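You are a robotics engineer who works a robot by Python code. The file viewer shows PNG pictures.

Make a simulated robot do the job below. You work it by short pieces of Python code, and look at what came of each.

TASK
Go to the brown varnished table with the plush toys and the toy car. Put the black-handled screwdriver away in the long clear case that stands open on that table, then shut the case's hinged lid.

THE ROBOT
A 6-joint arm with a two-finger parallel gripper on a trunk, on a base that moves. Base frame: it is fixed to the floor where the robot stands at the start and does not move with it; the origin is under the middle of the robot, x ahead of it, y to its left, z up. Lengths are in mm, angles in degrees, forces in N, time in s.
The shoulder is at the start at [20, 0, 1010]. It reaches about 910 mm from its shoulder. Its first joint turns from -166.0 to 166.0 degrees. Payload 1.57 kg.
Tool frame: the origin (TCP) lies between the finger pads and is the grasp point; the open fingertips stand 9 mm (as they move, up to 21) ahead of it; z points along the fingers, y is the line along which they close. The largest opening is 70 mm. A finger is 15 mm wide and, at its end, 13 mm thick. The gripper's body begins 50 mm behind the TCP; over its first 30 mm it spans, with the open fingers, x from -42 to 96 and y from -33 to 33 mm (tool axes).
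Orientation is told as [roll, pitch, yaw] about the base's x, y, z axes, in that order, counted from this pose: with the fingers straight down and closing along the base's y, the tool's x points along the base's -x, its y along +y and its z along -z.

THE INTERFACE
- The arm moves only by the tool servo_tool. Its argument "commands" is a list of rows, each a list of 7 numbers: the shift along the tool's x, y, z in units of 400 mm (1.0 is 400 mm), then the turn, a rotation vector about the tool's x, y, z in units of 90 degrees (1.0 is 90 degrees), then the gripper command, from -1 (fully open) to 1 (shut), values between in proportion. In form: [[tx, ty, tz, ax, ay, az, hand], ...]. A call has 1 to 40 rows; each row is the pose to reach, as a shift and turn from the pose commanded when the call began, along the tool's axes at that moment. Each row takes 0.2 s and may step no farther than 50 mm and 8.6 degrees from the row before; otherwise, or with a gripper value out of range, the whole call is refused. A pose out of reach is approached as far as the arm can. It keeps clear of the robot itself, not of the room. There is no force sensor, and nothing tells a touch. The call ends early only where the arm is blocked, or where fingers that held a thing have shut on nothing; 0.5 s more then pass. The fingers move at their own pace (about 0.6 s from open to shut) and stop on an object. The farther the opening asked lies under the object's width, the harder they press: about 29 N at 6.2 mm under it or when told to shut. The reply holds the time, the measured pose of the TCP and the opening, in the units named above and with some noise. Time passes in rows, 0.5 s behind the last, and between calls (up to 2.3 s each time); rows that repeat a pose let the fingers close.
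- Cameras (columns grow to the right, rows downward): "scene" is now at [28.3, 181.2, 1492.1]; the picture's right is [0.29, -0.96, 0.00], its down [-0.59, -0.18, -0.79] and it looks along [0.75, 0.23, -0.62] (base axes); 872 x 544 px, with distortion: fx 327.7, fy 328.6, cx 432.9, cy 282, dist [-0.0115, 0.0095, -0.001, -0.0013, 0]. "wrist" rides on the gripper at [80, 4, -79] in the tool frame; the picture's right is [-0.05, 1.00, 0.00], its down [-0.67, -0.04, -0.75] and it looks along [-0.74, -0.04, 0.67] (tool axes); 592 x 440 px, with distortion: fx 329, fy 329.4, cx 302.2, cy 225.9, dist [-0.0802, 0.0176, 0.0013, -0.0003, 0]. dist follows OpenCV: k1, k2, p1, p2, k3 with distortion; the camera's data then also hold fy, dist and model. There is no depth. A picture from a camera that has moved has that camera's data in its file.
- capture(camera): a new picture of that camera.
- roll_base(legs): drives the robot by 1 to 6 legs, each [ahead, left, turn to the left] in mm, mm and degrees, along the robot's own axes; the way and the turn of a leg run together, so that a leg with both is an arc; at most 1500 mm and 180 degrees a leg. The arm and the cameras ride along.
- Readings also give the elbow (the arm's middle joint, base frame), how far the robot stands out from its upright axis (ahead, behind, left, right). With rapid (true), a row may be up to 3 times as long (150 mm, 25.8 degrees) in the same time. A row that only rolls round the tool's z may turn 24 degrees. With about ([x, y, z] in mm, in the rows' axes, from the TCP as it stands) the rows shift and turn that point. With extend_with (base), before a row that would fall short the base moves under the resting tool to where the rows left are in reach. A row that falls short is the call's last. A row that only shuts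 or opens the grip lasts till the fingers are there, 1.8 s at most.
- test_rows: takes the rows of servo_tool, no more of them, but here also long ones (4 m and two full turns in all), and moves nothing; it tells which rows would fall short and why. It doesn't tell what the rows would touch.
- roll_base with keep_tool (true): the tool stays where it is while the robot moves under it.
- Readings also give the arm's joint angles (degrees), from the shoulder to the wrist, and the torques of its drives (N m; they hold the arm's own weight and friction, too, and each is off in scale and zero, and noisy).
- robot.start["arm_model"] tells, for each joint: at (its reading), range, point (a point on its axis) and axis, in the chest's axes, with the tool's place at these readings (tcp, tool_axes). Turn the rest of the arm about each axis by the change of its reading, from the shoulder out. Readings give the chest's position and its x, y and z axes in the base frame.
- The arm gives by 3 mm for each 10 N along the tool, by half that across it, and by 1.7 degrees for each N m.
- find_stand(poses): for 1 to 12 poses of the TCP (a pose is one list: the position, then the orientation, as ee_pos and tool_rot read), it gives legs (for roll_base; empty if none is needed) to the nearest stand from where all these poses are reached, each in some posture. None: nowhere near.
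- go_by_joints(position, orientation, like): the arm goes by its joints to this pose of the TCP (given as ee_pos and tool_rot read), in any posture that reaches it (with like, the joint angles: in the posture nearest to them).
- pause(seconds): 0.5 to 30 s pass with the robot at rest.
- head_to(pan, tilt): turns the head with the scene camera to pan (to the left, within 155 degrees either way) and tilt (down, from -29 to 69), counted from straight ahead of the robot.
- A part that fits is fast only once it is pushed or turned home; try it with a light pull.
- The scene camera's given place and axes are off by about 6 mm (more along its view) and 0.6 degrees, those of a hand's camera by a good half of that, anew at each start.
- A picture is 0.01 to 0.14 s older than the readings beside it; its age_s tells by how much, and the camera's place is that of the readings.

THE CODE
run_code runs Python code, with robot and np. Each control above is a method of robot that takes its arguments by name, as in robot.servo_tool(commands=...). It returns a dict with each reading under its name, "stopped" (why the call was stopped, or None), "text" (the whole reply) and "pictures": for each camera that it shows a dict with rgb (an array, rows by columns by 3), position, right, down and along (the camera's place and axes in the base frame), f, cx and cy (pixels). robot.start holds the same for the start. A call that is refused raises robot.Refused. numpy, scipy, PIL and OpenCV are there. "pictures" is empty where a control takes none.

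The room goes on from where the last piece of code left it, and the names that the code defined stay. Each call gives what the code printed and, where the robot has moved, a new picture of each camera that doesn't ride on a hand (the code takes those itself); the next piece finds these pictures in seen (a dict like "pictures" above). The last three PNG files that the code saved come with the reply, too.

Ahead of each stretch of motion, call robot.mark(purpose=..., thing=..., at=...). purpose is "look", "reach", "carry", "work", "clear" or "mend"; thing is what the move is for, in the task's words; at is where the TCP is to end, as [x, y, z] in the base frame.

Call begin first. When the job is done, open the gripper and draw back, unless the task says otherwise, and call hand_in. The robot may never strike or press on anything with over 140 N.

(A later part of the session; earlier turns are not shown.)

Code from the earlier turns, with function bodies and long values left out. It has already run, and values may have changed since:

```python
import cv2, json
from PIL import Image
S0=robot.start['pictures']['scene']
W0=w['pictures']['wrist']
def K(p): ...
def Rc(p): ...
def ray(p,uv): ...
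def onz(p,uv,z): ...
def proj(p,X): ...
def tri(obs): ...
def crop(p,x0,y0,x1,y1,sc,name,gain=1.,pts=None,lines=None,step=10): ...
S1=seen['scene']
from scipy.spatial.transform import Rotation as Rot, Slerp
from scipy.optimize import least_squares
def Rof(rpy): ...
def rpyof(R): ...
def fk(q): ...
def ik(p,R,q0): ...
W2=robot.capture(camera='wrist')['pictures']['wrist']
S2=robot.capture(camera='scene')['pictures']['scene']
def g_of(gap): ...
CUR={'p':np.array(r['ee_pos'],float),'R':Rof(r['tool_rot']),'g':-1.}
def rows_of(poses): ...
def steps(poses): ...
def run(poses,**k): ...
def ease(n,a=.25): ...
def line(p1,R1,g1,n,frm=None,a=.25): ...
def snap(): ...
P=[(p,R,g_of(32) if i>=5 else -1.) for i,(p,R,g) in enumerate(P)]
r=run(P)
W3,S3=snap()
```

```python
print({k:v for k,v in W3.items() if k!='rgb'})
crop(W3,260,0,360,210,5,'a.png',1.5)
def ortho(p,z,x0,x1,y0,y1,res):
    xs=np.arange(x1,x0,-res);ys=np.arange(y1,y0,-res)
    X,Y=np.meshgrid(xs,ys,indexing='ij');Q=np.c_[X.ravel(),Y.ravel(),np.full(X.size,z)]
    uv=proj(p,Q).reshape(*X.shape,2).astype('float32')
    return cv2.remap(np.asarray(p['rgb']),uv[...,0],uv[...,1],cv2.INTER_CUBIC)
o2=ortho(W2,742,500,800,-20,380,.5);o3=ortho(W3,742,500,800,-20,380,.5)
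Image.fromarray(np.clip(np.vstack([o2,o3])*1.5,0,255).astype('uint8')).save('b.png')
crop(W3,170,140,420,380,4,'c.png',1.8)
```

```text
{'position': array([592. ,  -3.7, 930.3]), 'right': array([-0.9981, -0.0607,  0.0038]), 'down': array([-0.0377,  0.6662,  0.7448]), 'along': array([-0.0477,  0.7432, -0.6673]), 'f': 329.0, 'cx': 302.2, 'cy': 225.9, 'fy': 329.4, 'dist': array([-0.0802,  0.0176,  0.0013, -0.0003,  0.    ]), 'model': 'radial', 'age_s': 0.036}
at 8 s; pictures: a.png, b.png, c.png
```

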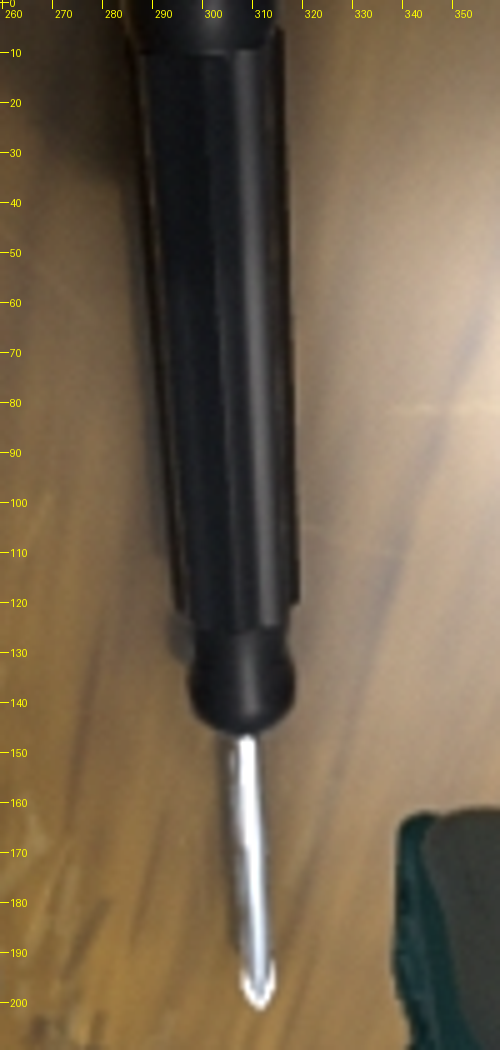

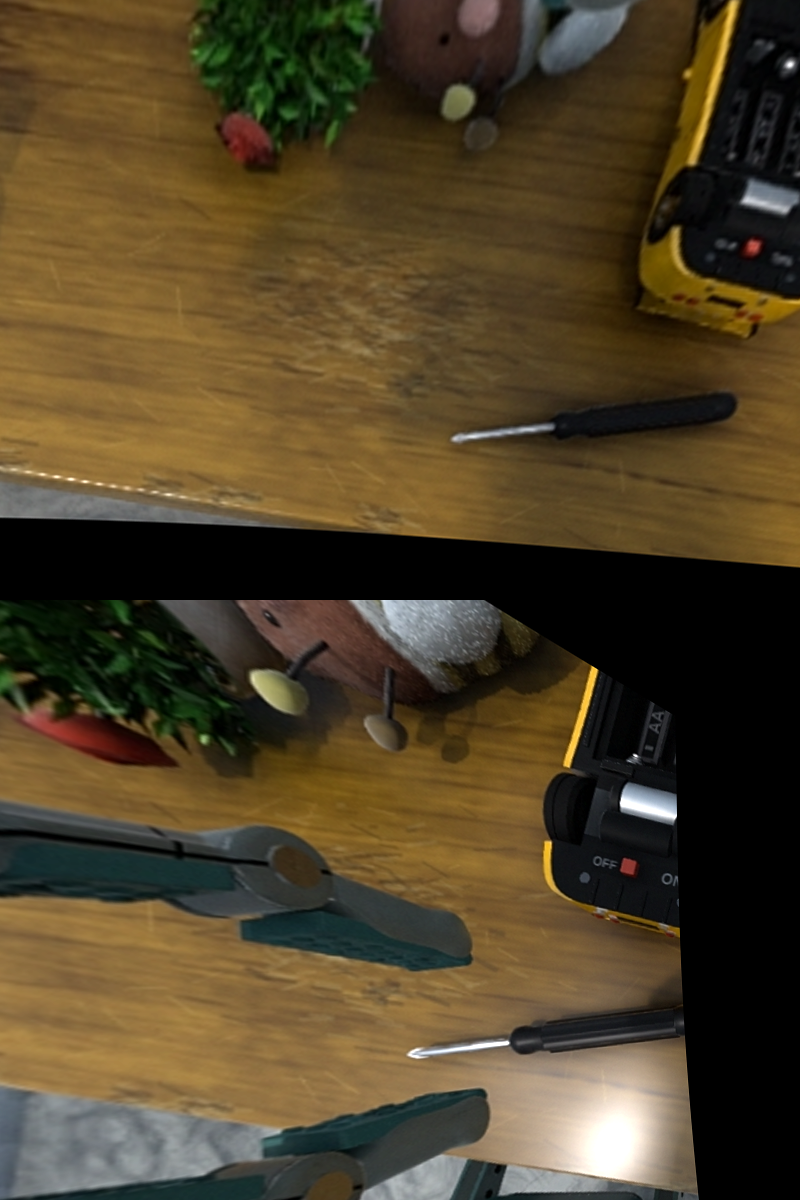

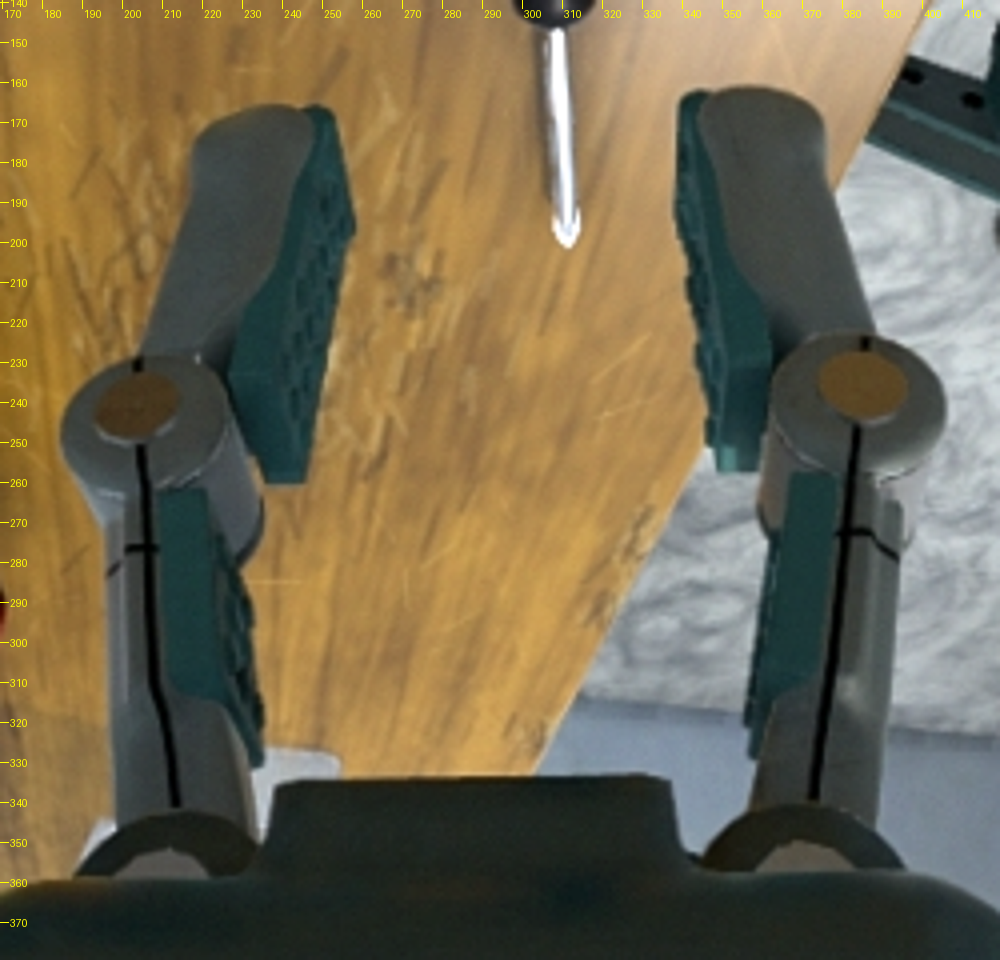

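```python
print('tip',tri([(W2,(184.5,47.3)),(W3,(311.5,201.3))]))
print('neck',tri([(W2,(144,56)),(W3,(308.3,144))]))
def blob(p,uv,rad,fn):
    a=np.asarray(p['rgb']).astype(float);u,v=int(round(uv[0])),int(round(uv[1]))
    sub=a[v-rad:v+rad+1,u-rad:u+rad+1];m=fn(sub);m=np.clip((m-m.max()*.45)/(m.max()*.25),0,1)
    Y,X=np.mgrid[v-rad:v+rad+1,u-rad:u+rad+1];return (round(float((m*X).sum()/m.sum()),2),round(float((m*Y).sum()/m.sum()),2))
red=lambda s:s[...,0]-1.5*s[...,1]
sw={'W0':blob(W0,(357,197),5,red),'W2':blob(W2,(100.5,126),6,red),'W3':blob(W3,(158,49),12,red),'S0':blob(S0,(549.5,361),3,red),'S2':blob(S2,(601,241),5,red),'S1':blob(S1,(475,203),4,red)}
print(sw)
print('switch',tri([(W2,sw['W2']),(W3,sw['W3'])]))
o2=ortho(W2,750,500,800,-20,380,.5);o3=ortho(W3,750,500,800,-20,380,.5)
Image.fromarray(np.clip(np.vstack([o2,o3])*1.6,0,255).astype('uint8')).save('b.png')
crop(S2,490,190,650,290,8,'a.png',1.7)
crop(S1,380,160,530,250,8,'c.png',1.7)
```

```text
tip (array([574.9, 160.8, 758.6]), [0.3, 0.3])
neck (array([580.8, 111.6, 759.3]), [0.2, 0.2])
{'W0': (354.64, 195.94), 'W2': (100.5, 126.37), 'W3': (157.81, 49.15), 'S0': (549.31, 361.45), 'S2': (600.7, 240.63), 'S1': (472.38, 200.88)}
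switch (array([644.5,  45. , 797.8]), [0.2, 0.2])
at 8 s; pictures: b.png, a.png, c.png
```

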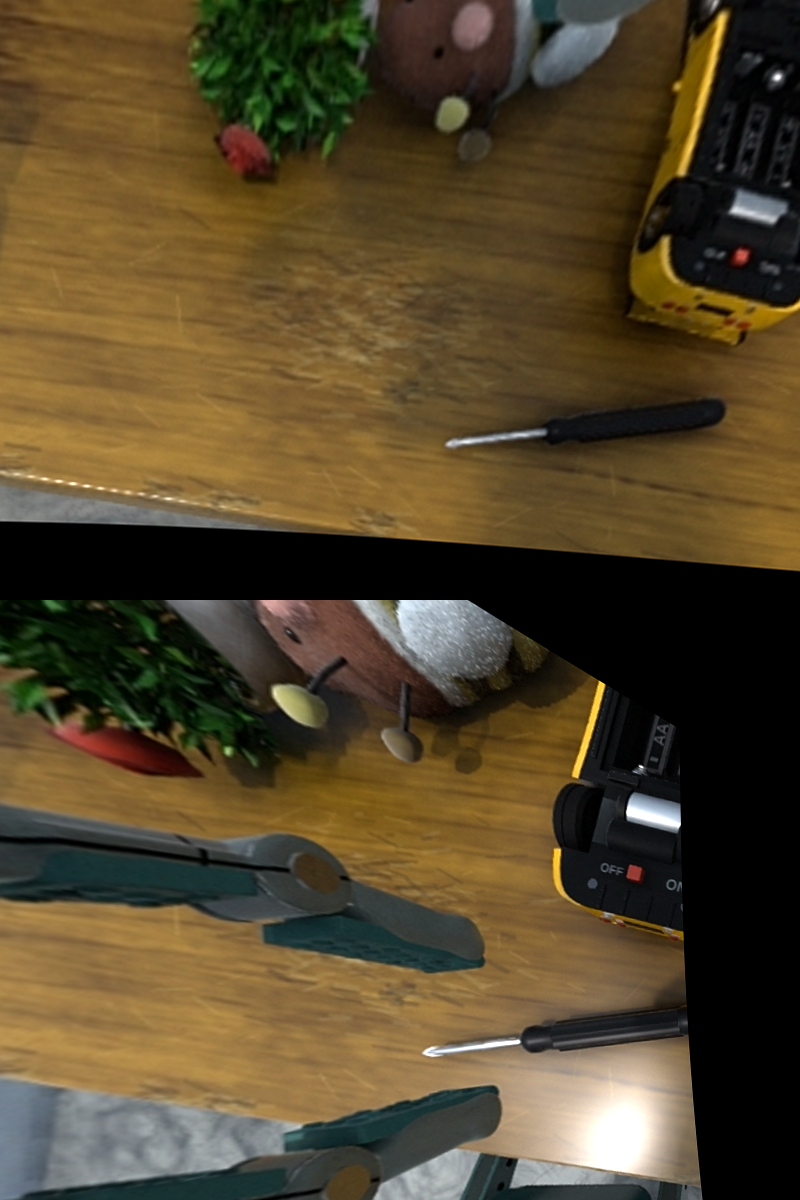

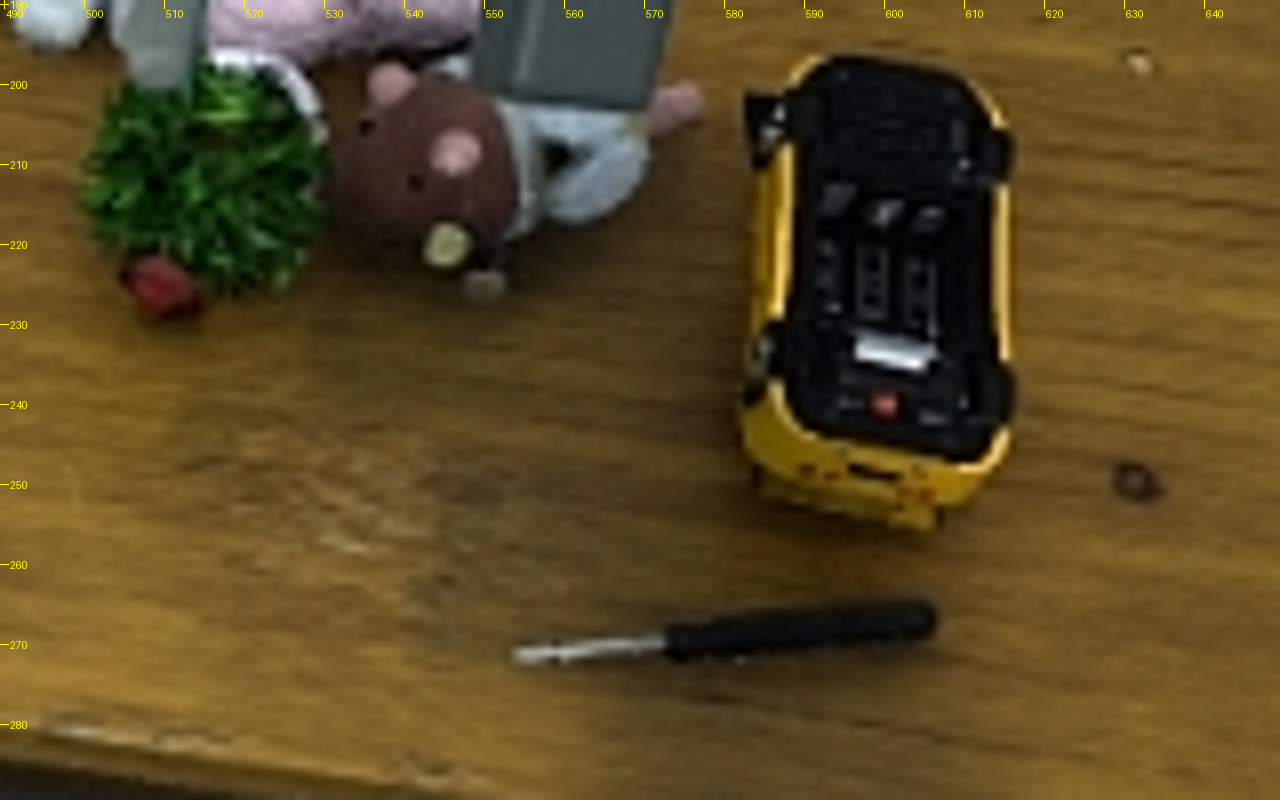

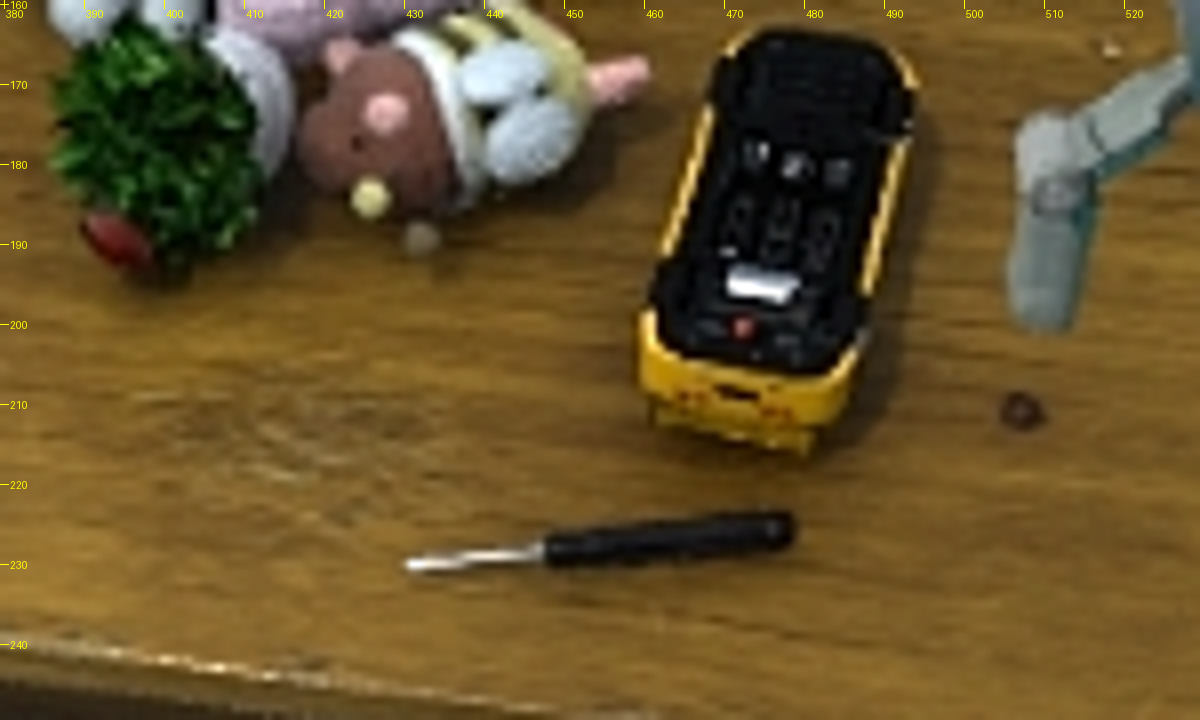

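```python
V={'S0':S0,'S1':S1,'S2':S2,'W0':W0,'W2':W2,'W3':W3}
OBS={
'tip':{'S0':(499.3,381.1),'S1':(430,230.2),'S2':(553.3,271.6),'W0':(439.7,135.7),'W2':(184.5,47.3),'W3':(311.5,201.3)},
'neck':{'S0':(518.5,383.7),'S1':(447.5,228.3),'S2':(572.8,269.8),'W0':(403.5,140.7),'W2':(144,56),'W3':(308.3,143)},
'butt':{'S0':(553.2,388.7),'S1':(479,225.5),'S2':(606.7,267),'W0':(340,149.3),'W2':(77.5,70)},
'knot':{'S0':(586.3,380),'S1':(507.2,210.9),'S2':(631.6,249.7),'W0':(284,181),'W2':(46,115.5)},
'switch':{'S0':(549.3,361),'S1':(472.3,200.3),'S2':(600.1,239.9),'W0':(354.64,195.94),'W2':(100.5,126.37),'W3':(157.81,49.15)},
'ball1':{'S0':(503.4,334.3),'S1':(425.7,184.3),'S2':(545.4,220.1),'W2':(214,163),'W3':(112.3,242.7)},
'ball2':{'S0':(509,339.8),'S1':(432.2,189.2),'S2':(550,225),'W2':(204.3,155.3),'W3':(113.3,203.3)},
}
def hp(im):
    g=cv2.cvtColor(im,cv2.COLOR_RGB2GRAY).astype('float32');g=np.log(g+5);return cv2.GaussianBlur(g,(0,0),1.6)-cv2.GaussianBlur(g,(0,0),7)
def match(pa,pb,c,z,h=16,srch=14,res=.5):
    A=hp(ortho(pa,z,c[0]-h-srch,c[0]+h+srch,c[1]-h-srch,c[1]+h+srch,res));B=hp(ortho(pb,z,c[0]-h-srch,c[0]+h+srch,c[1]-h-srch,c[1]+h+srch,res))
    k=int(srch/res);M=cv2.matchTemplate(B,A[k:-k,k:-k],cv2.TM_CCOEFF_NORMED);_,mx,_,(j,i)=cv2.minMaxLoc(M)
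    d=np.array([-(i-k)*res,-(j-k)*res]);return round(mx,2),d,proj(pa,[c[0],c[1],z])[0],proj(pb,[c[0]+d[0],c[1]+d[1],z])[0]
for c in [(600,180),(610,210),(590,230),(570,270),(620,290),(665,200),(660,165),(600,300),(575,320),(640,120),(560,200)]:
    print(c,match(W2,W3,c,752,h=12)[:2],match(W2,W0,c,752,h=14)[:2])
```

```text
(600, 180) (0.96, array([-0.5, -1. ])) (0.95, array([ 0. , -2.5]))
(610, 210) (0.69, array([-1. , -0.5])) (0.95, array([ 0. , -2.5]))
(590, 230) (0.97, array([-0.5, -1. ])) (0.96, array([ 0. , -2.5]))
(570, 270) (0.97, array([-0.5, -1. ])) (0.97, array([ 0., -2.]))
(620, 290) (0.96, array([-1., -2.])) (0.93, array([ 0.5, -1. ]))
(665, 200) (0.31, array([-2., -2.])) (0.89, array([ 0.5, -2. ]))
(660, 165) (0.85, array([-0.5, -1. ])) (0.75, array([ 0.5, -2.5]))
(600, 300) (0.95, array([-0.5, -1. ])) (0.95, array([ 0.5, -1. ]))
(575, 320) (0.96, array([-0.5, -1. ])) (0.96, array([ 0. , -1.5]))
(640, 120) (0.93, array([-0.5, -1.5])) (0.82, array([ 0. , -3.5]))
(560, 200) (0.57, array([0.5, 0.5])) (0.96, array([ 0. , -2.5]))
at 8 s; pictures: none, as the robot has not moved
```

```python
PL=[]
for c in [(600,180),(590,230),(570,270),(620,290),(660,165),(600,300),(575,320),(640,120),(560,-30),(620,340),(720,-60),(590,420),(780,350),(540,80),(610,520)]:
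    o={}
    for n,h,th in (('W3',12,.84),('W0',14,.8),('S2',22,.7),('S1',22,.7),('S0',22,.7)):
        m,d,a,b=match(W2,V[n],c,752,h=h)
        if m>th and np.abs(d).max()<13: o['W2']=tuple(a);o[n]=tuple(b)
    if len(o)>1: OBS['t%d_%d'%c]=o;PL.append('t%d_%d'%c);print(c,list(o))
PL.append('knot')
OBS.update({'cfrt':{'W2':(389.3,92.3),'S2':(461.5,248.5),'W0':(587,171.8),'S0':(421.5,342)},
'cflt':{'W2':(534.5,113),'S2':(388.5,238.7),'S0':(366.7,321.2)},
'cblt':{'W2':(509,153.3),'S2':(393.5,221.3),'S0':(378.5,309)},
'cbrt':{'W2':(375.5,137.3),'S2':(464.3,230),'W0':(561.5,201),'S0':(430.8,328)},
'lrt':{'W2':(379,178.8),'S2':(467,208.5),'W0':(574.8,238.2),'S0':(433.8,308.8)},
'llt':{'W2':(522,193),'S2':(392.8,199.3),'S0':(378.5,291)}})
def adj(p,m,e=None):
    q=dict(p);R=Rot.from_matrix(Rc(p)).as_matrix();pos=p['position']+R@m[:3];R=R@Rot.from_rotvec(m[3:],degrees=True).as_matrix()
    if e is not None: pos=pos+e[:3];R=Rot.from_rotvec(e[3:],degrees=True).as_matrix()@R
    q.update(position=pos,right=R[:,0],down=R[:,1],along=R[:,2]);return q
def ba(V,OBS,PL,extra=None):
    vn=list(V);pn=list(OBS)
    X0=[tri([(V[v],uv) for v,uv in OBS[n].items()])[0] for n in pn]
    x0=np.r_[np.zeros(12),np.zeros(3),752,np.zeros(6*len(vn)),np.ravel(X0)]
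    def un(x):
        cams={}
        for i,v in enumerate(vn):
            q=adj(V[v],x[:6] if v[0]=='W' else x[6:12],x[16+6*i:22+6*i])
            if v in('S0','S1','W0'):
                M=Rot.from_euler('z',x[14],degrees=True).as_matrix()
                for k in('right','down','along'): q[k]=M@q[k]
                q['position']=M@q['position']+[x[12],x[13],0]
            cams[v]=q
        return cams,dict(zip(pn,x[16+6*len(vn):].reshape(-1,3)))
    def f(x):
        cams,X=un(x);res=[x[:3]/2.,x[3:6]/.22,x[6:9]/[3.5,3.5,6],x[9:12]/.4,x[12:15]/[2,2,.2],(x[16:16+6*len(vn)].reshape(-1,6)/[.4,.4,.4,.06,.06,.06]).ravel()]
        for v in vn:
            ns=[n for n in pn if v in OBS[n]]
            if ns: res.append(((proj(cams[v],[X[n] for n in ns])-[OBS[n][v] for n in ns])/.5).ravel())
        res.append([(X[n][2]-x[15])/.2 for n in PL])
        if extra: res.append(extra(x,cams,X))
        return np.concatenate(res)
    s=least_squares(f,x0,loss='soft_l1',f_scale=2.)
    C=np.linalg.inv(s.jac.T@s.jac);sd=np.sqrt(np.diag(C))
    print('wrist',s.x[:6].round(2),sd[:6].round(2));print('scene',s.x[6:12].round(2),sd[6:12].round(2));print('odo',s.x[12:15].round(2),'table',s.x[15].round(1),sd[15].round(1),'rms',np.sqrt(np.mean(s.fun**2)).round(2))
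    return s.x,*un(s.x)
x,cams,X=ba(V,OBS,PL)
for n in X:
    print(n,X[n].round(1),{v:round(float(np.linalg.norm(proj(cams[v],X[n])[0]-uv)),1) for v,uv in OBS[n].items()})
```

```text
(600, 180) ['W2', 'W3', 'W0', 'S2', 'S1', 'S0']
(590, 230) ['W2', 'W3', 'W0', 'S2', 'S0']
(570, 270) ['W2', 'W3', 'W0', 'S2', 'S1', 'S0']
(620, 290) ['W2', 'W3', 'W0', 'S2', 'S1', 'S0']
(660, 165) ['W2', 'W3']
(600, 300) ['W2', 'W3', 'W0', 'S2', 'S1', 'S0']
(575, 320) ['W2', 'W3', 'W0', 'S2', 'S1', 'S0']
(640, 120) ['W2', 'W3', 'W0', 'S2', 'S1', 'S0']
(560, -30) ['W2', 'W0']
(620, 340) ['W2', 'W3', 'W0', 'S2', 'S1', 'S0']
(590, 420) ['W2', 'W0']
(780, 350) ['W2', 'W0']
(610, 520) ['W2', 'S2', 'S1', 'S0']
wrist [ 2.15 -0.69 -1.3   0.14 -0.2  -0.21] [0.86 1.58 1.36 0.12 0.12 0.11]
scene [ 8.04  1.94  1.78 -0.13 -0.18  0.01] [2.72 2.73 2.06 0.18 0.17 0.12]
odo [ 0.19  0.98 -0.03] table 749.8 2.3 rms 0.95
tip [573.4 159.9 757.1] {'S0': 0.2, 'S1': 0.6, 'S2': 0.2, 'W0': 0.2, 'W2': 0.1, 'W3': 0.1}
neck [579.4 110.4 757.3] {'S0': 0.2, 'S1': 0.2, 'S2': 0.0, 'W0': 0.4, 'W2': 0.1, 'W3': 0.2}
butt [588.5  23.9 759.3] {'S0': 0.2, 'S1': 0.3, 'S2': 0.3, 'W0': 0.1, 'W2': 0.0}
knot [649.  -61.2 749.8] {'S0': 0.3, 'S1': 0.1, 'S2': 0.3, 'W0': 0.5, 'W2': 0.4}
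switch [643.6  43.6 796.9] {'S0': 0.2, 'S1': 0.2, 'S2': 0.2, 'W0': 0.4, 'W2': 0.1, 'W3': 0.0}
ball1 [707.9 170.5 794.3] {'S0': 0.4, 'S1': 0.2, 'S2': 0.2, 'W2': 0.2, 'W3': 0.1}
ball2 [708.4 152.6 774.7] {'S0': 0.1, 'S1': 0.0, 'S2': 0.1, 'W2': 0.3, 'W3': 0.1}
t600_180 [598.6 179.1 749.8] {'W2': 0.0, 'W3': 0.1, 'W0': 0.2, 'S2': 0.1, 'S1': 0.0, 'S0': 0.2}
t590_230 [588.5 229.5 749.8] {'W2': 0.1, 'W3': 0.1, 'W0': 0.4, 'S2': 0.1, 'S0': 0.4}
t570_270 [568.3 269.7 749.8] {'W2': 0.1, 'W3': 0.1, 'W0': 0.2, 'S2': 0.1, 'S1': 0.2, 'S0': 0.2}
t620_290 [618.5 289.9 749.8] {'W2': 0.0, 'W3': 0.3, 'W0': 0.3, 'S2': 0.1, 'S1': 0.1, 'S0': 0.1}
t660_165 [659.3 164.2 749.8] {'W2': 0.3, 'W3': 0.2}
t600_300 [598.5 300.  749.8] {'W2': 0.1, 'W3': 0.1, 'W0': 0.3, 'S2': 0.1, 'S1': 0.2, 'S0': 0.2}
t575_320 [573.3 320.2 749.7] {'W2': 0.2, 'W3': 0.1, 'W0': 0.3, 'S2': 0.1, 'S1': 0.4, 'S0': 0.6}
t640_120 [639.1 118.3 749.7] {'W2': 0.2, 'W3': 0.1, 'W0': 0.3, 'S2': 0.2, 'S1': 0.2, 'S0': 0.2}
t560_-30 [558.7 -33.8 749.7] {'W2': 0.2, 'W0': 0.2}
t620_340 [618.4 340.  749.8] {'W2': 0.1, 'W3': 0.1, 'W0': 0.3, 'S2': 0.1, 'S1': 0.2, 'S0': 0.1}
t590_420 [584.5 421.  749.8] {'W2': 3.4, 'W0': 6.7}
t780_350 [778.8 350.1 749.8] {'W2': 0.1, 'W0': 0.1}
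t610_520 [607.9 520.5 749.8] {'W2': 0.1, 'S2': 0.2, 'S1': 0.4, 'S0': 0.3}
cfrt [628.8 392.1 773.4] {'W2': 0.5, 'S2': 0.4, 'W0': 0.6, 'S0': 0.2}
cflt [656.1 579.7 774.9] {'W2': 0.2, 'S2': 0.2, 'S0': 0.4}
cblt [716.8 571.2 774.9] {'W2': 0.2, 'S2': 0.6, 'S0': 1.2}
cbrt [688.6 382.9 774.5] {'W2': 0.2, 'S2': 0.3, 'W0': 0.1, 'S0': 0.2}
lrt [706.1 380.  837.5] {'W2': 0.1, 'S2': 0.1, 'W0': 0.1, 'S0': 0.3}
llt [732.3 567.8 838.9] {'W2': 0.1, 'S2': 0.1, 'S0': 0.3}
at 8 s; pictures: none, as the robot has not moved
```

```python
OBS.pop('t590_420');PL.remove('t590_420')
r3=r
Rt3=Rof(r3['tool_rot']);pt3=np.array(r3['ee_pos'])
def intool(p,pt,Rt):
    q=dict(p);q['position']=Rt.T@(p['position']-pt)
    for k in('right','down','along'):q[k]=Rt.T@p[k]
    return q
WT=intool(W3,pt3,Rt3);print(WT['position'],Rc(WT).T)
WT0=intool(W0,np.array(robot.start['ee_pos']),Rof(robot.start['tool_rot']));print(WT0['position'],Rc(WT0).T)
def pair(c,a,b,gap):
    s=least_squares(lambda v:(proj(c,[[v[0],v[1]-gap/2,v[2]],[v[0],v[1]+gap/2,v[2]]])-[a,b]).ravel(),[0,0,0]);return s.x.round(1),s.fun.round(1)
for m in (np.zeros(6),x[:6]):
    c=adj(WT,m)
    print('near tip',pair(c,(252.3,167),(339.5,164),31.7),'far tip',pair(c,(258,196),(338,193),31.7),'far root',pair(c,(246,260),(349,257),31.7))
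c=adj(WT,x[:6])
def box(y0,y1,z1,z0=-10):
    L=[]
    for xx in(-7.5,7.5): L.append(proj(c,[[xx,y0,z0],[xx,y0,z1],[xx,y1,z1],[xx,y1,z0]]))
    for yy in(y0,y1): L.append(proj(c,[[-7.5,yy,z1],[7.5,yy,z1]]))
    return L
crop(W3,170,140,420,290,5,'a.png',1.8,lines=box(15.8,28.8,21)+box(-15.8,-28.8,21))
crop(W2,100,160,500,310,3.2,'b.png',1.8,lines=box(34.8,47.8,9,-22)+box(-34.8,-47.8,9,-22))
```

```text
[ 80.68188082   5.70222879 -80.01217841] [[-0.05268487  0.99856123  0.0015204 ]
 [-0.66748424 -0.03406415 -0.74382471]
 [-0.74265661 -0.0402395   0.66839567]]
[ 80.96042474   5.1        -80.04142444] [[-5.44992189e-02  9.98500000e-01  4.95119787e-04]
 [-6.67399255e-01 -3.60000000e-02 -7.43836302e-01]
 [-7.42734733e-01 -4.08000000e-02  6.68297334e-01]]
near tip (array([ 7.2, -0.7, 15.7]), array([ 0. ,  0.3, -0. , -0.3])) far tip (array([-7.4, -0.8, 16. ]), array([ 0.,  0., -0., -0.])) far root (array([ -0.8,  -0.2, -20.1]), array([ 0.,  0., -0., -0.]))
near tip (array([ 8.8,  1. , 15.5]), array([ 0. ,  0.2, -0. , -0.2])) far tip (array([-5.8,  0.9, 15.8]), array([-0. , -0.1,  0. ,  0.1])) far root (array([  0.7,   1.7, -20.2]), array([-0. , -0.2,  0. ,  0.2]))
at 8 s; pictures: a.png, b.png
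```

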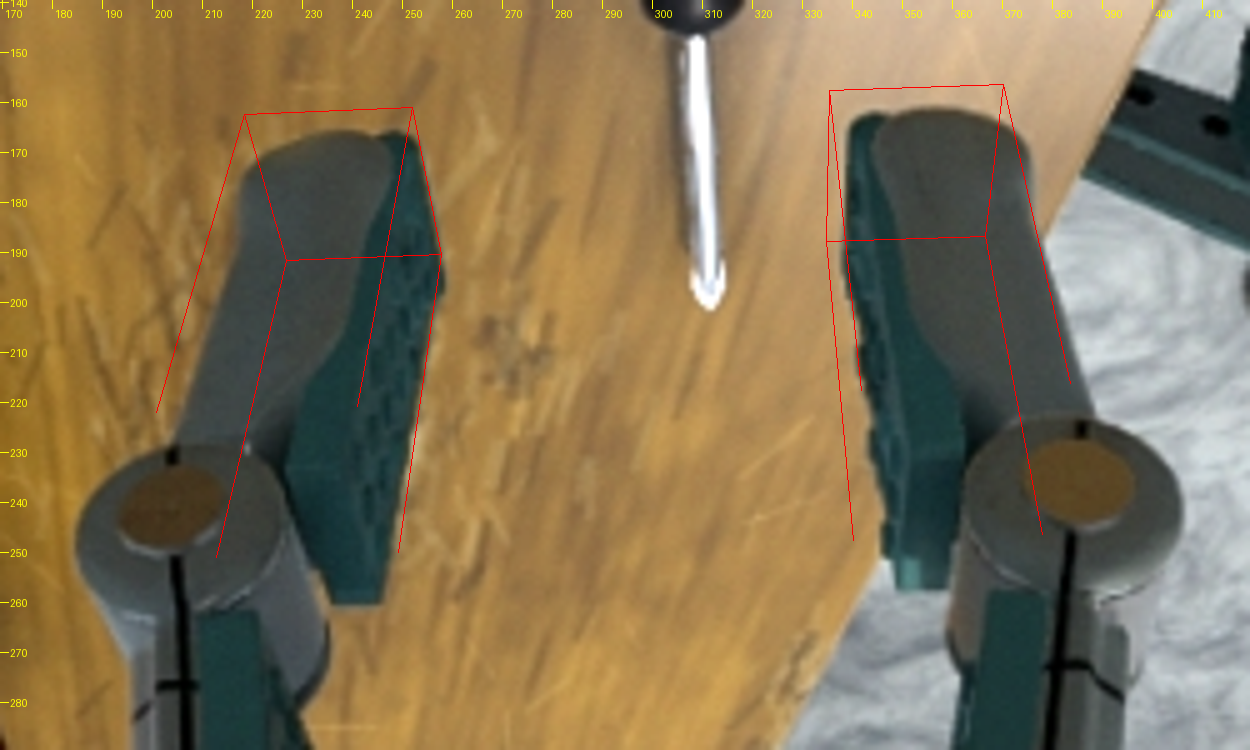

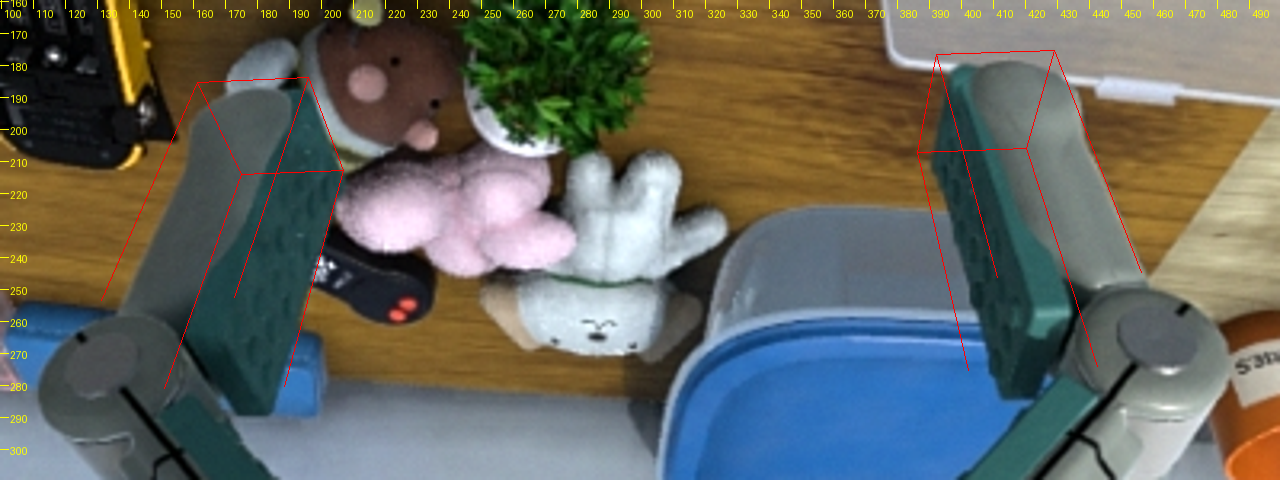

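```python
MW=x[:6].copy();MS=x[6:12].copy()
Rg=Rof([0,0,96.4]);pg=[582.4,80.3,771.3]
robot.mark(purpose='reach',thing='black-handled screwdriver',at=pg)
P=line(pg,Rg,g_of(32),7,a=.4)
P+=[(np.array(pg),Rg,1.)]*2
r=run(P);r4=r
W4,S4=snap()
crop(W4,0,0,592,440,2,'a.png',1.3,step=50)
```

```text
cmd [582.4  80.3 771.3] [ 0.   0.  96.4]
time_s: 10.5
ee_pos: [581.6, 79.9, 773.7]
tool_rot: [-0.3, 0.0, 96.5]
finger_gap: 14.3
joint angles: [28.5, 42.0, 0.0, 107.1, 0.2, 30.8, -124.5]
joint torques: [-0.82, -21.37, -0.37, -7.06, -0.07, 0.19, 0.07]
elbow: [389.1, 180.9, 1252.5]
joints allow a turn about the tool's z of: [290.0, -50.0]
robot x, y, heading: [130.9, 306.4, 0.9]
stands out: [509.0, 368.0, 319.0, 339.0]
chest position: [129.9, 306.4, 1009.1]
chest axes: [[0.9999, 0.0139, -0.0013], [-0.0139, 0.9999, 0.0003], [0.0013, -0.0003, 1.0]]
head pan, tilt: [0.1, 60.0]
at 11 s; pictures: scene, a.png
```

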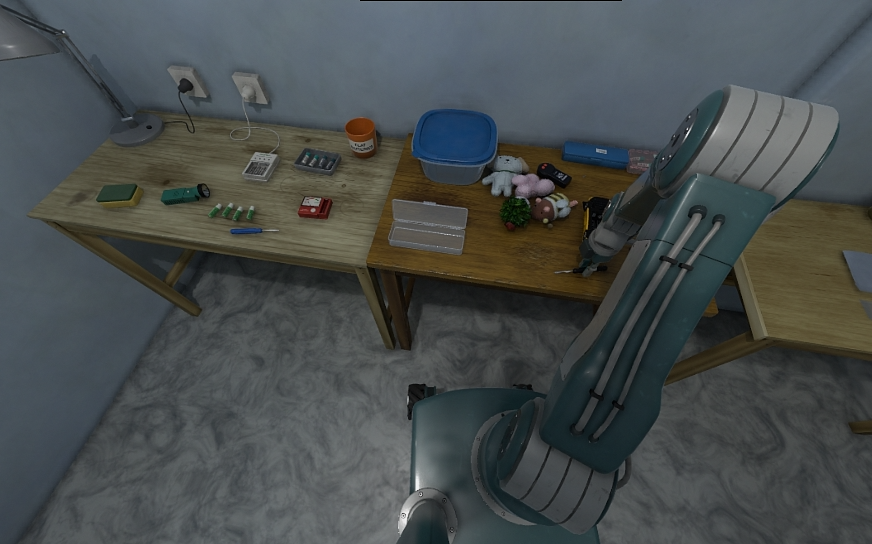

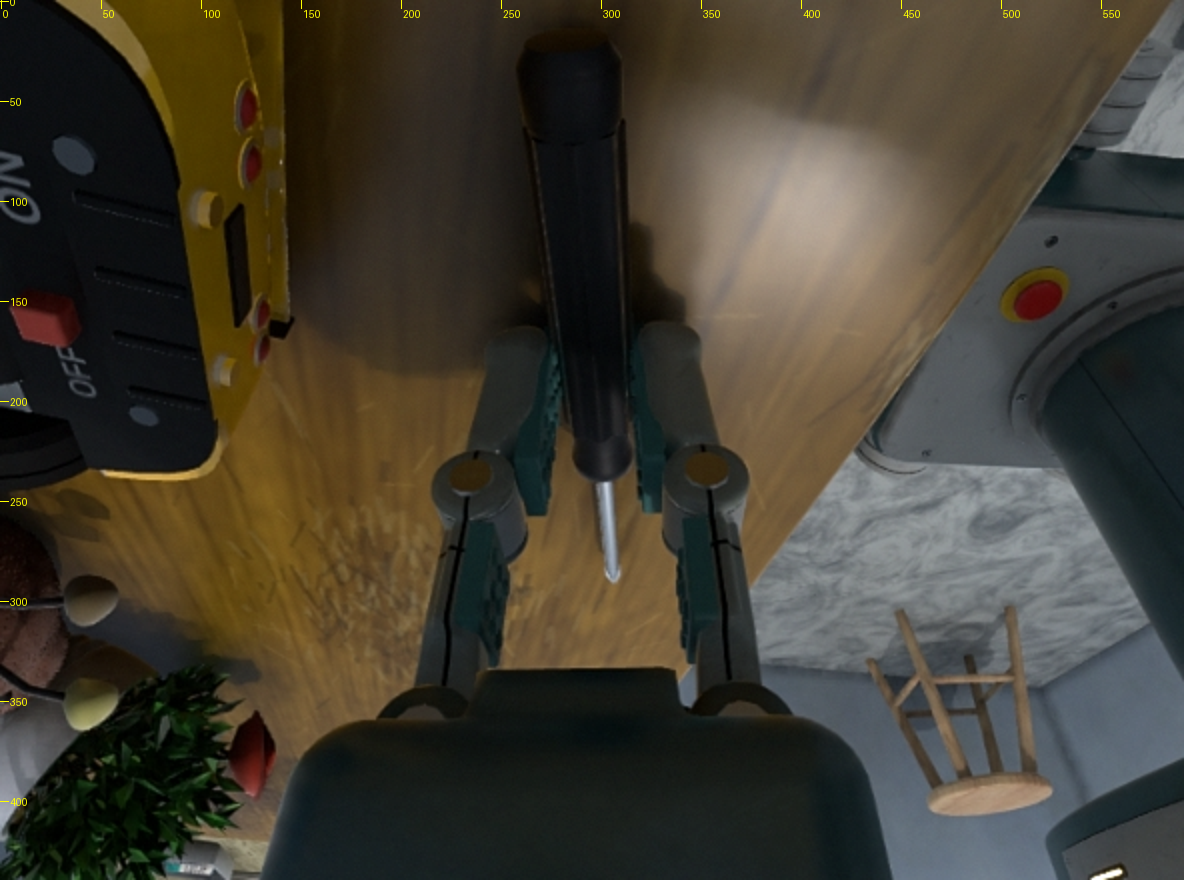

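```python
V['W4']=W4
OBS['switch']['W4']=blob(W4,(22,158),20,red) if False else (20.5,157.5)
OBS['ball1']['W4']=(45.5,352);OBS['ball2']['W4']=(45.5,300.5)
for c in [(600,180),(640,120),(660,165),(630,170),(640,200),(620,140),(610,110),(545,100),(540,130),(530,60),(535,185),(625,230)]:
    o={}
    for n,h,th in (('W2',12,.8),('W3',10,.8),('W0',14,.8)):
        m,d,a,b=match(W4,V[n],c,752,h=h)
        print(c,n,m,d)
        if m>th and np.abs(d).max()<6: o['W4']=tuple(a);o[n]=tuple(b)
    if len(o)>1: OBS['u%d_%d'%c]=o;PL.append('u%d_%d'%c)
def fing(x,cams,X):
    c=adj(WT,x[:6]);out=[]
    for a,b,xx in(((252.3,167),(339.5,164),7.3),((258,196),(338,193),-7.3)):
        ys=[]
        for uv in(a,b):
            o,d=ray(c,uv);ys.append((o+d*(xx-o[0])/d[0])[1])
        out+=[(ys[0]+ys[1])/2/.7,(ys[1]-ys[0]-31.7)/.7]
    return np.array(out)
x,cams,X=ba(V,OBS,PL,fing)
for n in X:
    if n[0] not in 't' or n=='tip':print(n,X[n].round(1),{v:round(float(np.linalg.norm(proj(cams[v],X[n])[0]-uv)),1) for v,uv in OBS[n].items()})
print(W4['position'])
for uv in[(306,291),(284,22)]: print(onz(cams['W4'],uv,x[15]+7.5))
```

```text
(600, 180) W2 0.45 [ -3.5 -14. ]
(600, 180) W3 0.9 [13.  6.]
(600, 180) W0 0.42 [14.  3.]
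(640, 120) W2 0.92 [0.5 1.5]
(640, 120) W3 0.97 [0.  0.5]
(640, 120) W0 0.77 [ 0.5 -1.5]
(660, 165) W2 0.93 [1.  2.5]
(660, 165) W3 0.91 [0.5 1.5]
(660, 165) W0 0.73 [1.5 0. ]
(630, 170) W2 0.38 [ 0.5 10.5]
(630, 170) W3 0.62 [ 3.5 -8. ]
(630, 170) W0 0.39 [0.5 7. ]
(640, 200) W2 0.62 [1.  3.5]
(640, 200) W3 0.55 [  2. -14.]
(640, 200) W0 0.45 [1.  1.5]
(620, 140) W2 0.54 [5.  1.5]
(620, 140) W3 0.51 [5. 4.]
(620, 140) W0 0.44 [ 5. -2.]
(610, 110) W2 0.44 [1.5 8. ]
(610, 110) W3 0.43 [-7.5  8. ]
(610, 110) W0 0.4 [1.5 5. ]
(545, 100) W2 0.31 [  8.5 -14. ]
(545, 100) W3 0.5 [8.  3.5]
(545, 100) W0 0.21 [  7.5 -14. ]
(540, 130) W2 0.21 [ 3.5 -8. ]
(540, 130) W3 0.38 [ 1. 12.]
(540, 130) W0 0.37 [  2.5 -11. ]
(530, 60) W2 0.29 [-3.  -3.5]
(530, 60) W3 0.43 [-14.   12.5]
(530, 60) W0 0.57 [-1.  -2.5]
(535, 185) W2 0.23 [8.5 5.5]
(535, 185) W3 0.73 [ 11. -11.]
(535, 185) W0 0.29 [ 2.5 -3. ]
(625, 230) W2 0.41 [-2. 13.]
(625, 230) W3 0.7 [-3.5 -6.5]
(625, 230) W0 0.34 [-2.5  7. ]
wrist [ 1.42 -0.52 -1.36  0.08 -0.13 -0.21] [0.52 1.51 1.32 0.1  0.11 0.11]
scene [ 8.4   1.58  2.48 -0.12 -0.19  0.01] [2.61 2.66 1.97 0.18 0.17 0.12]
odo [0.35 0.62 0.03] table 750.6 2.1 rms 0.39
tip [573.7 160.  757.7] {'S0': 0.2, 'S1': 0.6, 'S2': 0.3, 'W0': 0.3, 'W2': 0.1, 'W3': 0.1}
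neck [579.8 110.6 757.9] {'S0': 0.2, 'S1': 0.2, 'S2': 0.0, 'W0': 0.4, 'W2': 0.2, 'W3': 0.2}
butt [589.   24.1 759.7] {'S0': 0.2, 'S1': 0.3, 'S2': 0.3, 'W0': 0.1, 'W2': 0.0}
knot [649.3 -60.6 750.6] {'S0': 0.3, 'S1': 0.1, 'S2': 0.3, 'W0': 0.5, 'W2': 0.4}
switch [643.9  43.9 797.4] {'S0': 0.2, 'S1': 0.2, 'S2': 0.1, 'W0': 0.3, 'W2': 0.1, 'W3': 0.2, 'W4': 0.1}
ball1 [707.8 170.8 794.9] {'S0': 0.3, 'S1': 0.2, 'S2': 0.3, 'W2': 0.3, 'W3': 0.4, 'W4': 0.3}
ball2 [708.4 153.1 775. ] {'S0': 0.2, 'S1': 0.1, 'S2': 0.3, 'W2': 0.6, 'W3': 0.3, 'W4': 0.5}
cfrt [628.3 391.9 774.8] {'W2': 0.4, 'S2': 0.4, 'W0': 0.4, 'S0': 0.2}
cflt [655.9 579.4 775.8] {'W2': 0.2, 'S2': 0.2, 'S0': 0.3}
cblt [716.5 570.8 776. ] {'W2': 0.3, 'S2': 0.6, 'S0': 1.1}
cbrt [688.  382.7 776.1] {'W2': 0.4, 'S2': 0.2, 'W0': 0.3, 'S0': 0.2}
lrt [705.2 379.7 838.9] {'W2': 0.2, 'S2': 0.1, 'W0': 0.2, 'S0': 0.3}
llt [732.  567.4 839.9] {'W2': 0.1, 'S2': 0.1, 'S0': 0.2}
u640_120 [640.  120.5 750.6] {'W4': 0.4, 'W2': 0.2, 'W3': 0.3}
u660_165 [660.6 166.8 750.6] {'W4': 0.2, 'W2': 0.3, 'W3': 0.2}
[586.2   1.6 852.8]
[573.47700109 160.04835507 758.05990336]
[588.51782885  26.58650445 758.05990336]
at 11 s; pictures: none, as the robot has not moved
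```

```python
MW=x[:6].copy();MS=x[6:12].copy()
from scipy.interpolate import BSpline
def curve(pts,R1,g1,n,frm=None,a=.25,rs=(0,1),deg=2):
    p0,Ra,g0=frm or (CUR['p'],CUR['R'],CUR['g'])
    C=np.array([p0]+list(pts),float);k=min(deg,len(C)-1)
    t=np.r_[np.zeros(k),np.linspace(0,1,len(C)-k+1),np.ones(k)]
    Q=BSpline(t,C,k)(np.linspace(0,1,2001));L=np.r_[0,np.cumsum(np.linalg.norm(np.diff(Q,axis=0),axis=1))];L/=L[-1]
    sl=Slerp([0,1],Rot.from_matrix([Ra,R1]));out=[]
    for s in ease(n,a):
        u=float(np.clip((s-rs[0])/(rs[1]-rs[0]),0,1));u=u*u*(3-2*u)*.5+u*.5
        out.append((np.array([np.interp(s,L,Q[:,i]) for i in range(3)]),sl(u).as_matrix(),g1))
    return out
CY=-8.5;CC=np.array([672.2,481.2,0.])
def axes():
    return np.array([np.cos(np.radians(CY)),np.sin(np.radians(CY)),0]),np.array([-np.sin(np.radians(CY)),np.cos(np.radians(CY)),0])
def cp(u,v,z):
    U,Vv=axes();return CC+U*u+Vv*v+[0,0,z]
def Rcase(lean,yaw=90):
    U,Vv=axes();return Rot.from_rotvec(-Vv*lean,degrees=True).as_matrix()@Rof([0,0,CY+yaw])
Rp=Rcase(5);print(Rp[:,2],rpyof(Rp))
ph=cp(-4,-12.7,828)
P=curve([[580,80,850],[625,300,865],cp(-6,-25,858),ph],Rp,1.,16,a=.3,rs=(.12,.9))
print(steps(P));print([tuple(p.round()) for p,_,_ in P]);print(robot.test_rows(commands=rows_of(P))['text'])
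robot.mark(purpose='carry',thing='black-handled screwdriver, to the long clear case',at=[float(v) for v in cp(-1,-12.7,776).round(1)])
r=run(P);r5=r
W5,S5=snap()
crop(W5,0,0,592,440,2,'a.png',1.3,step=50)
```

```text
[ 0.08619841 -0.01288244 -0.9961947 ] [-5.   0.  81.5]
[(4.3, 0.0), (12.8, 0.0), (21.2, 0.0), (29.5, 0.3), (37.8, 1.3), (40.6, 1.8), (40.7, 2.1), (40.7, 2.2), (40.7, 2.2), (40.7, 2.1), (40.7, 1.8), (37.9, 1.3), (29.5, 0.6), (21.0, 0.0), (12.6, 0.0), (4.2, 0.0)]
[(np.float64(582.0), np.float64(80.0), np.float64(776.0)), (np.float64(582.0), np.float64(82.0), np.float64(788.0)), (np.float64(583.0), np.float64(88.0), np.float64(808.0)), (np.float64(586.0), np.float64(106.0), np.float64(831.0)), (np.float64(592.0), np.float64(139.0), np.float64(849.0)), (np.float64(600.0), np.float64(179.0), np.float64(856.0)), (np.float64(608.0), np.float64(218.0), np.float64(859.0)), (np.float64(617.0), np.float64(258.0), np.float64(861.0)), (np.float64(625.0), np.float64(298.0), np.float64(862.0)), (np.float64(634.0), np.float64(337.0), np.float64(863.0)), (np.float64(643.0), np.float64(377.0), np.float64(862.0)), (np.float64(652.0), np.float64(414.0), np.float64(858.0)), (np.float64(659.0), np.float64(441.0), np.float64(851.0)), (np.float64(664.0), np.float64(459.0), np.float64(841.0)), (np.float64(666.0), np.float64(467.0), np.float64(832.0)), (np.float64(666.0), np.float64(469.0), np.float64(828.0))]
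every row is in reach
cmd [666.4 469.2 828. ] [-5.   0.  81.5]
time_s: 14.8
ee_pos: [666.8, 469.1, 829.4]
tool_rot: [-4.9, 0.3, 81.7]
finger_gap: 14.3
joint angles: [-17.2, 39.7, 0.0, 98.8, -3.8, 37.3, -60.7]
joint torques: [-0.63, -22.51, -0.44, -8.1, -0.07, 0.09, 0.02]
elbow: [394.1, 388.5, 1263.2]
joints allow a turn about the tool's z of: [230.0, -110.0]
robot x, y, heading: [130.9, 306.4, 0.9]
stands out: [581.0, 367.0, 320.0, 320.0]
chest position: [131.1, 307.6, 1009.3]
chest axes: [[0.9999, 0.0139, -0.0015], [-0.014, 0.9999, -0.0014], [0.0015, 0.0014, 1.0]]
head pan, tilt: [0.1, 60.0]
at 15 s; pictures: scene, a.png
```

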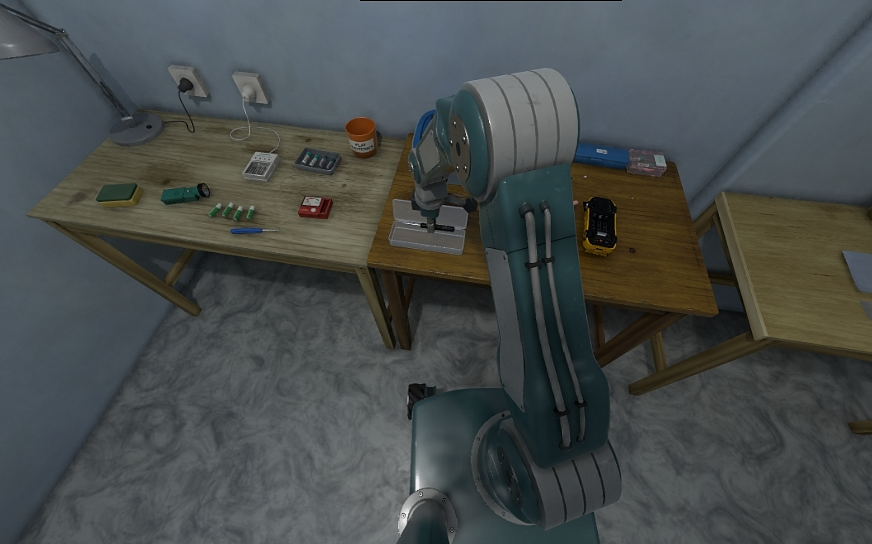

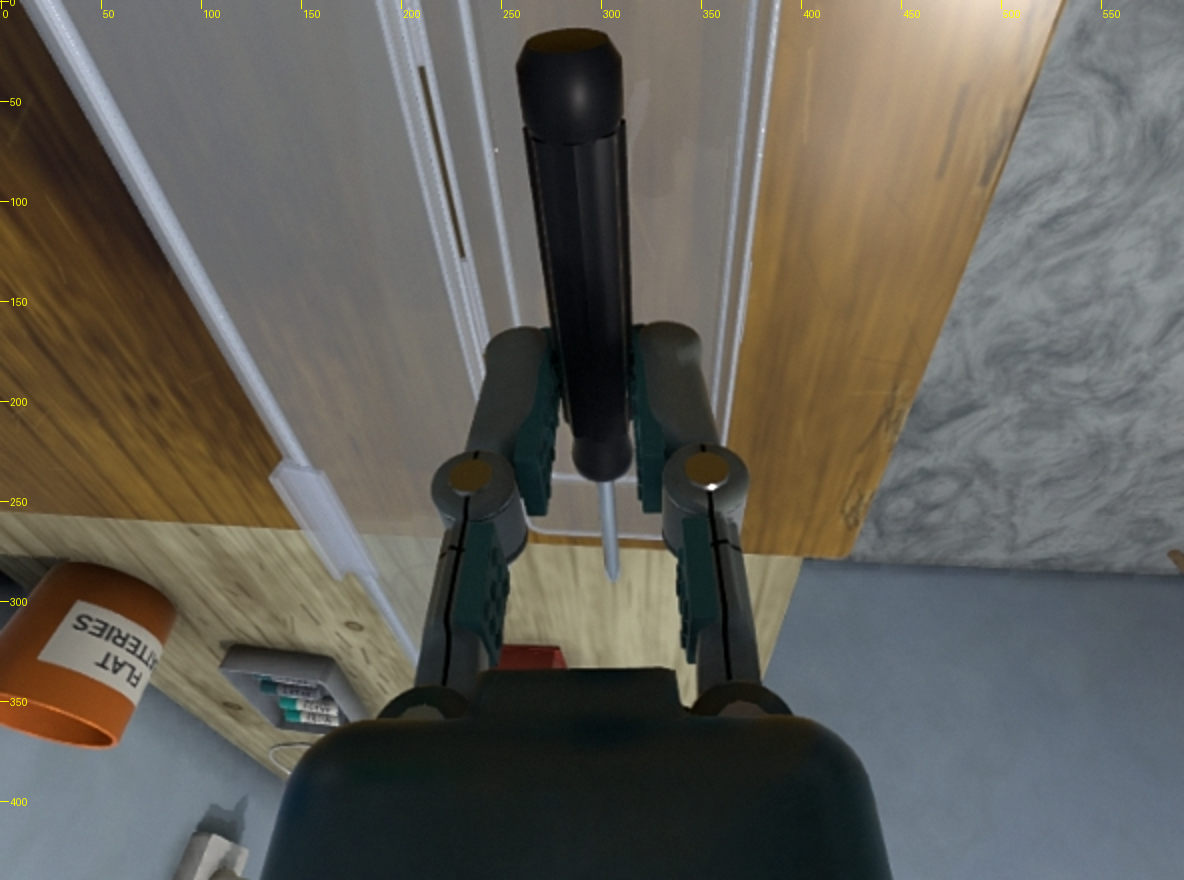

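```python
A5=adj(W5,MW);A2=cams['W2']
def tocase(P):
    U,Vv=axes();d=np.array(P)-CC;return np.array([d@U,d@Vv,d[2]]).round(1)
print('front rim',[tocase(onz(A5,uv,775.5)) for uv in[(387,3),(380,77),(371,160),(362.5,215)]])
print('front floor',[tocase(onz(A5,uv,752)) for uv in[(376,3),(369,100),(361,180)]])
print('back floor',[tocase(onz(A5,uv,752)) for uv in[(233,3),(245,75),(258,160)]])
print('back rim',[tocase(onz(A5,uv,775.5)) for uv in[(214.5,35),(234,128)]])
print('left rim',tocase(onz(A5,(290,266.5),775.5)),tocase(onz(A5,(283,238.5),752)))
def rect(hu,hv,z): 
    c=[(-hu,-hv),(-hu,hv),(hu,hv),(hu,-hv),(-hu,-hv)]
    return np.vstack([np.linspace(cp(*a,z),cp(*b,z),20) for a,b in zip(c,c[1:])])
M=[rect(32,96.7,775.5),rect(32,96.7,751),np.linspace(cp(47.5,-95,841),cp(47.5,95,841),20)]
crop(W5,0,0,420,340,3,'a.png',1.3,lines=[proj(A5,m) for m in M],step=20)
crop(W5,120,210,220,310,9,'b.png',1.4)
crop(W2,365,75,545,205,7,'c.png',1.5,lines=[proj(A2,m) for m in M])
```

```text
front rim [array([-32.7, -62.9, 775.5]), array([-33.1, -36.2, 775.5]), array([-33.4,   5.1, 775.5]), array([-32.4,  44.1, 775.5])]
front floor [array([-31.1, -57.5, 752. ]), array([-31.9, -14.4, 752. ]), array([-31.8,  37.6, 752. ])]
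back floor [array([ 29. , -59.3, 752. ]), array([ 29.2, -27.8, 752. ]), array([ 30.3,  23.6, 752. ])]
back rim [array([ 31.8, -53.8, 775.5]), array([ 32.1, -12.5, 775.5])]
left rim [ 14.2  98.9 775.5] [ 22.   96.3 752. ]
at 15 s; pictures: a.png, b.png, c.png
```

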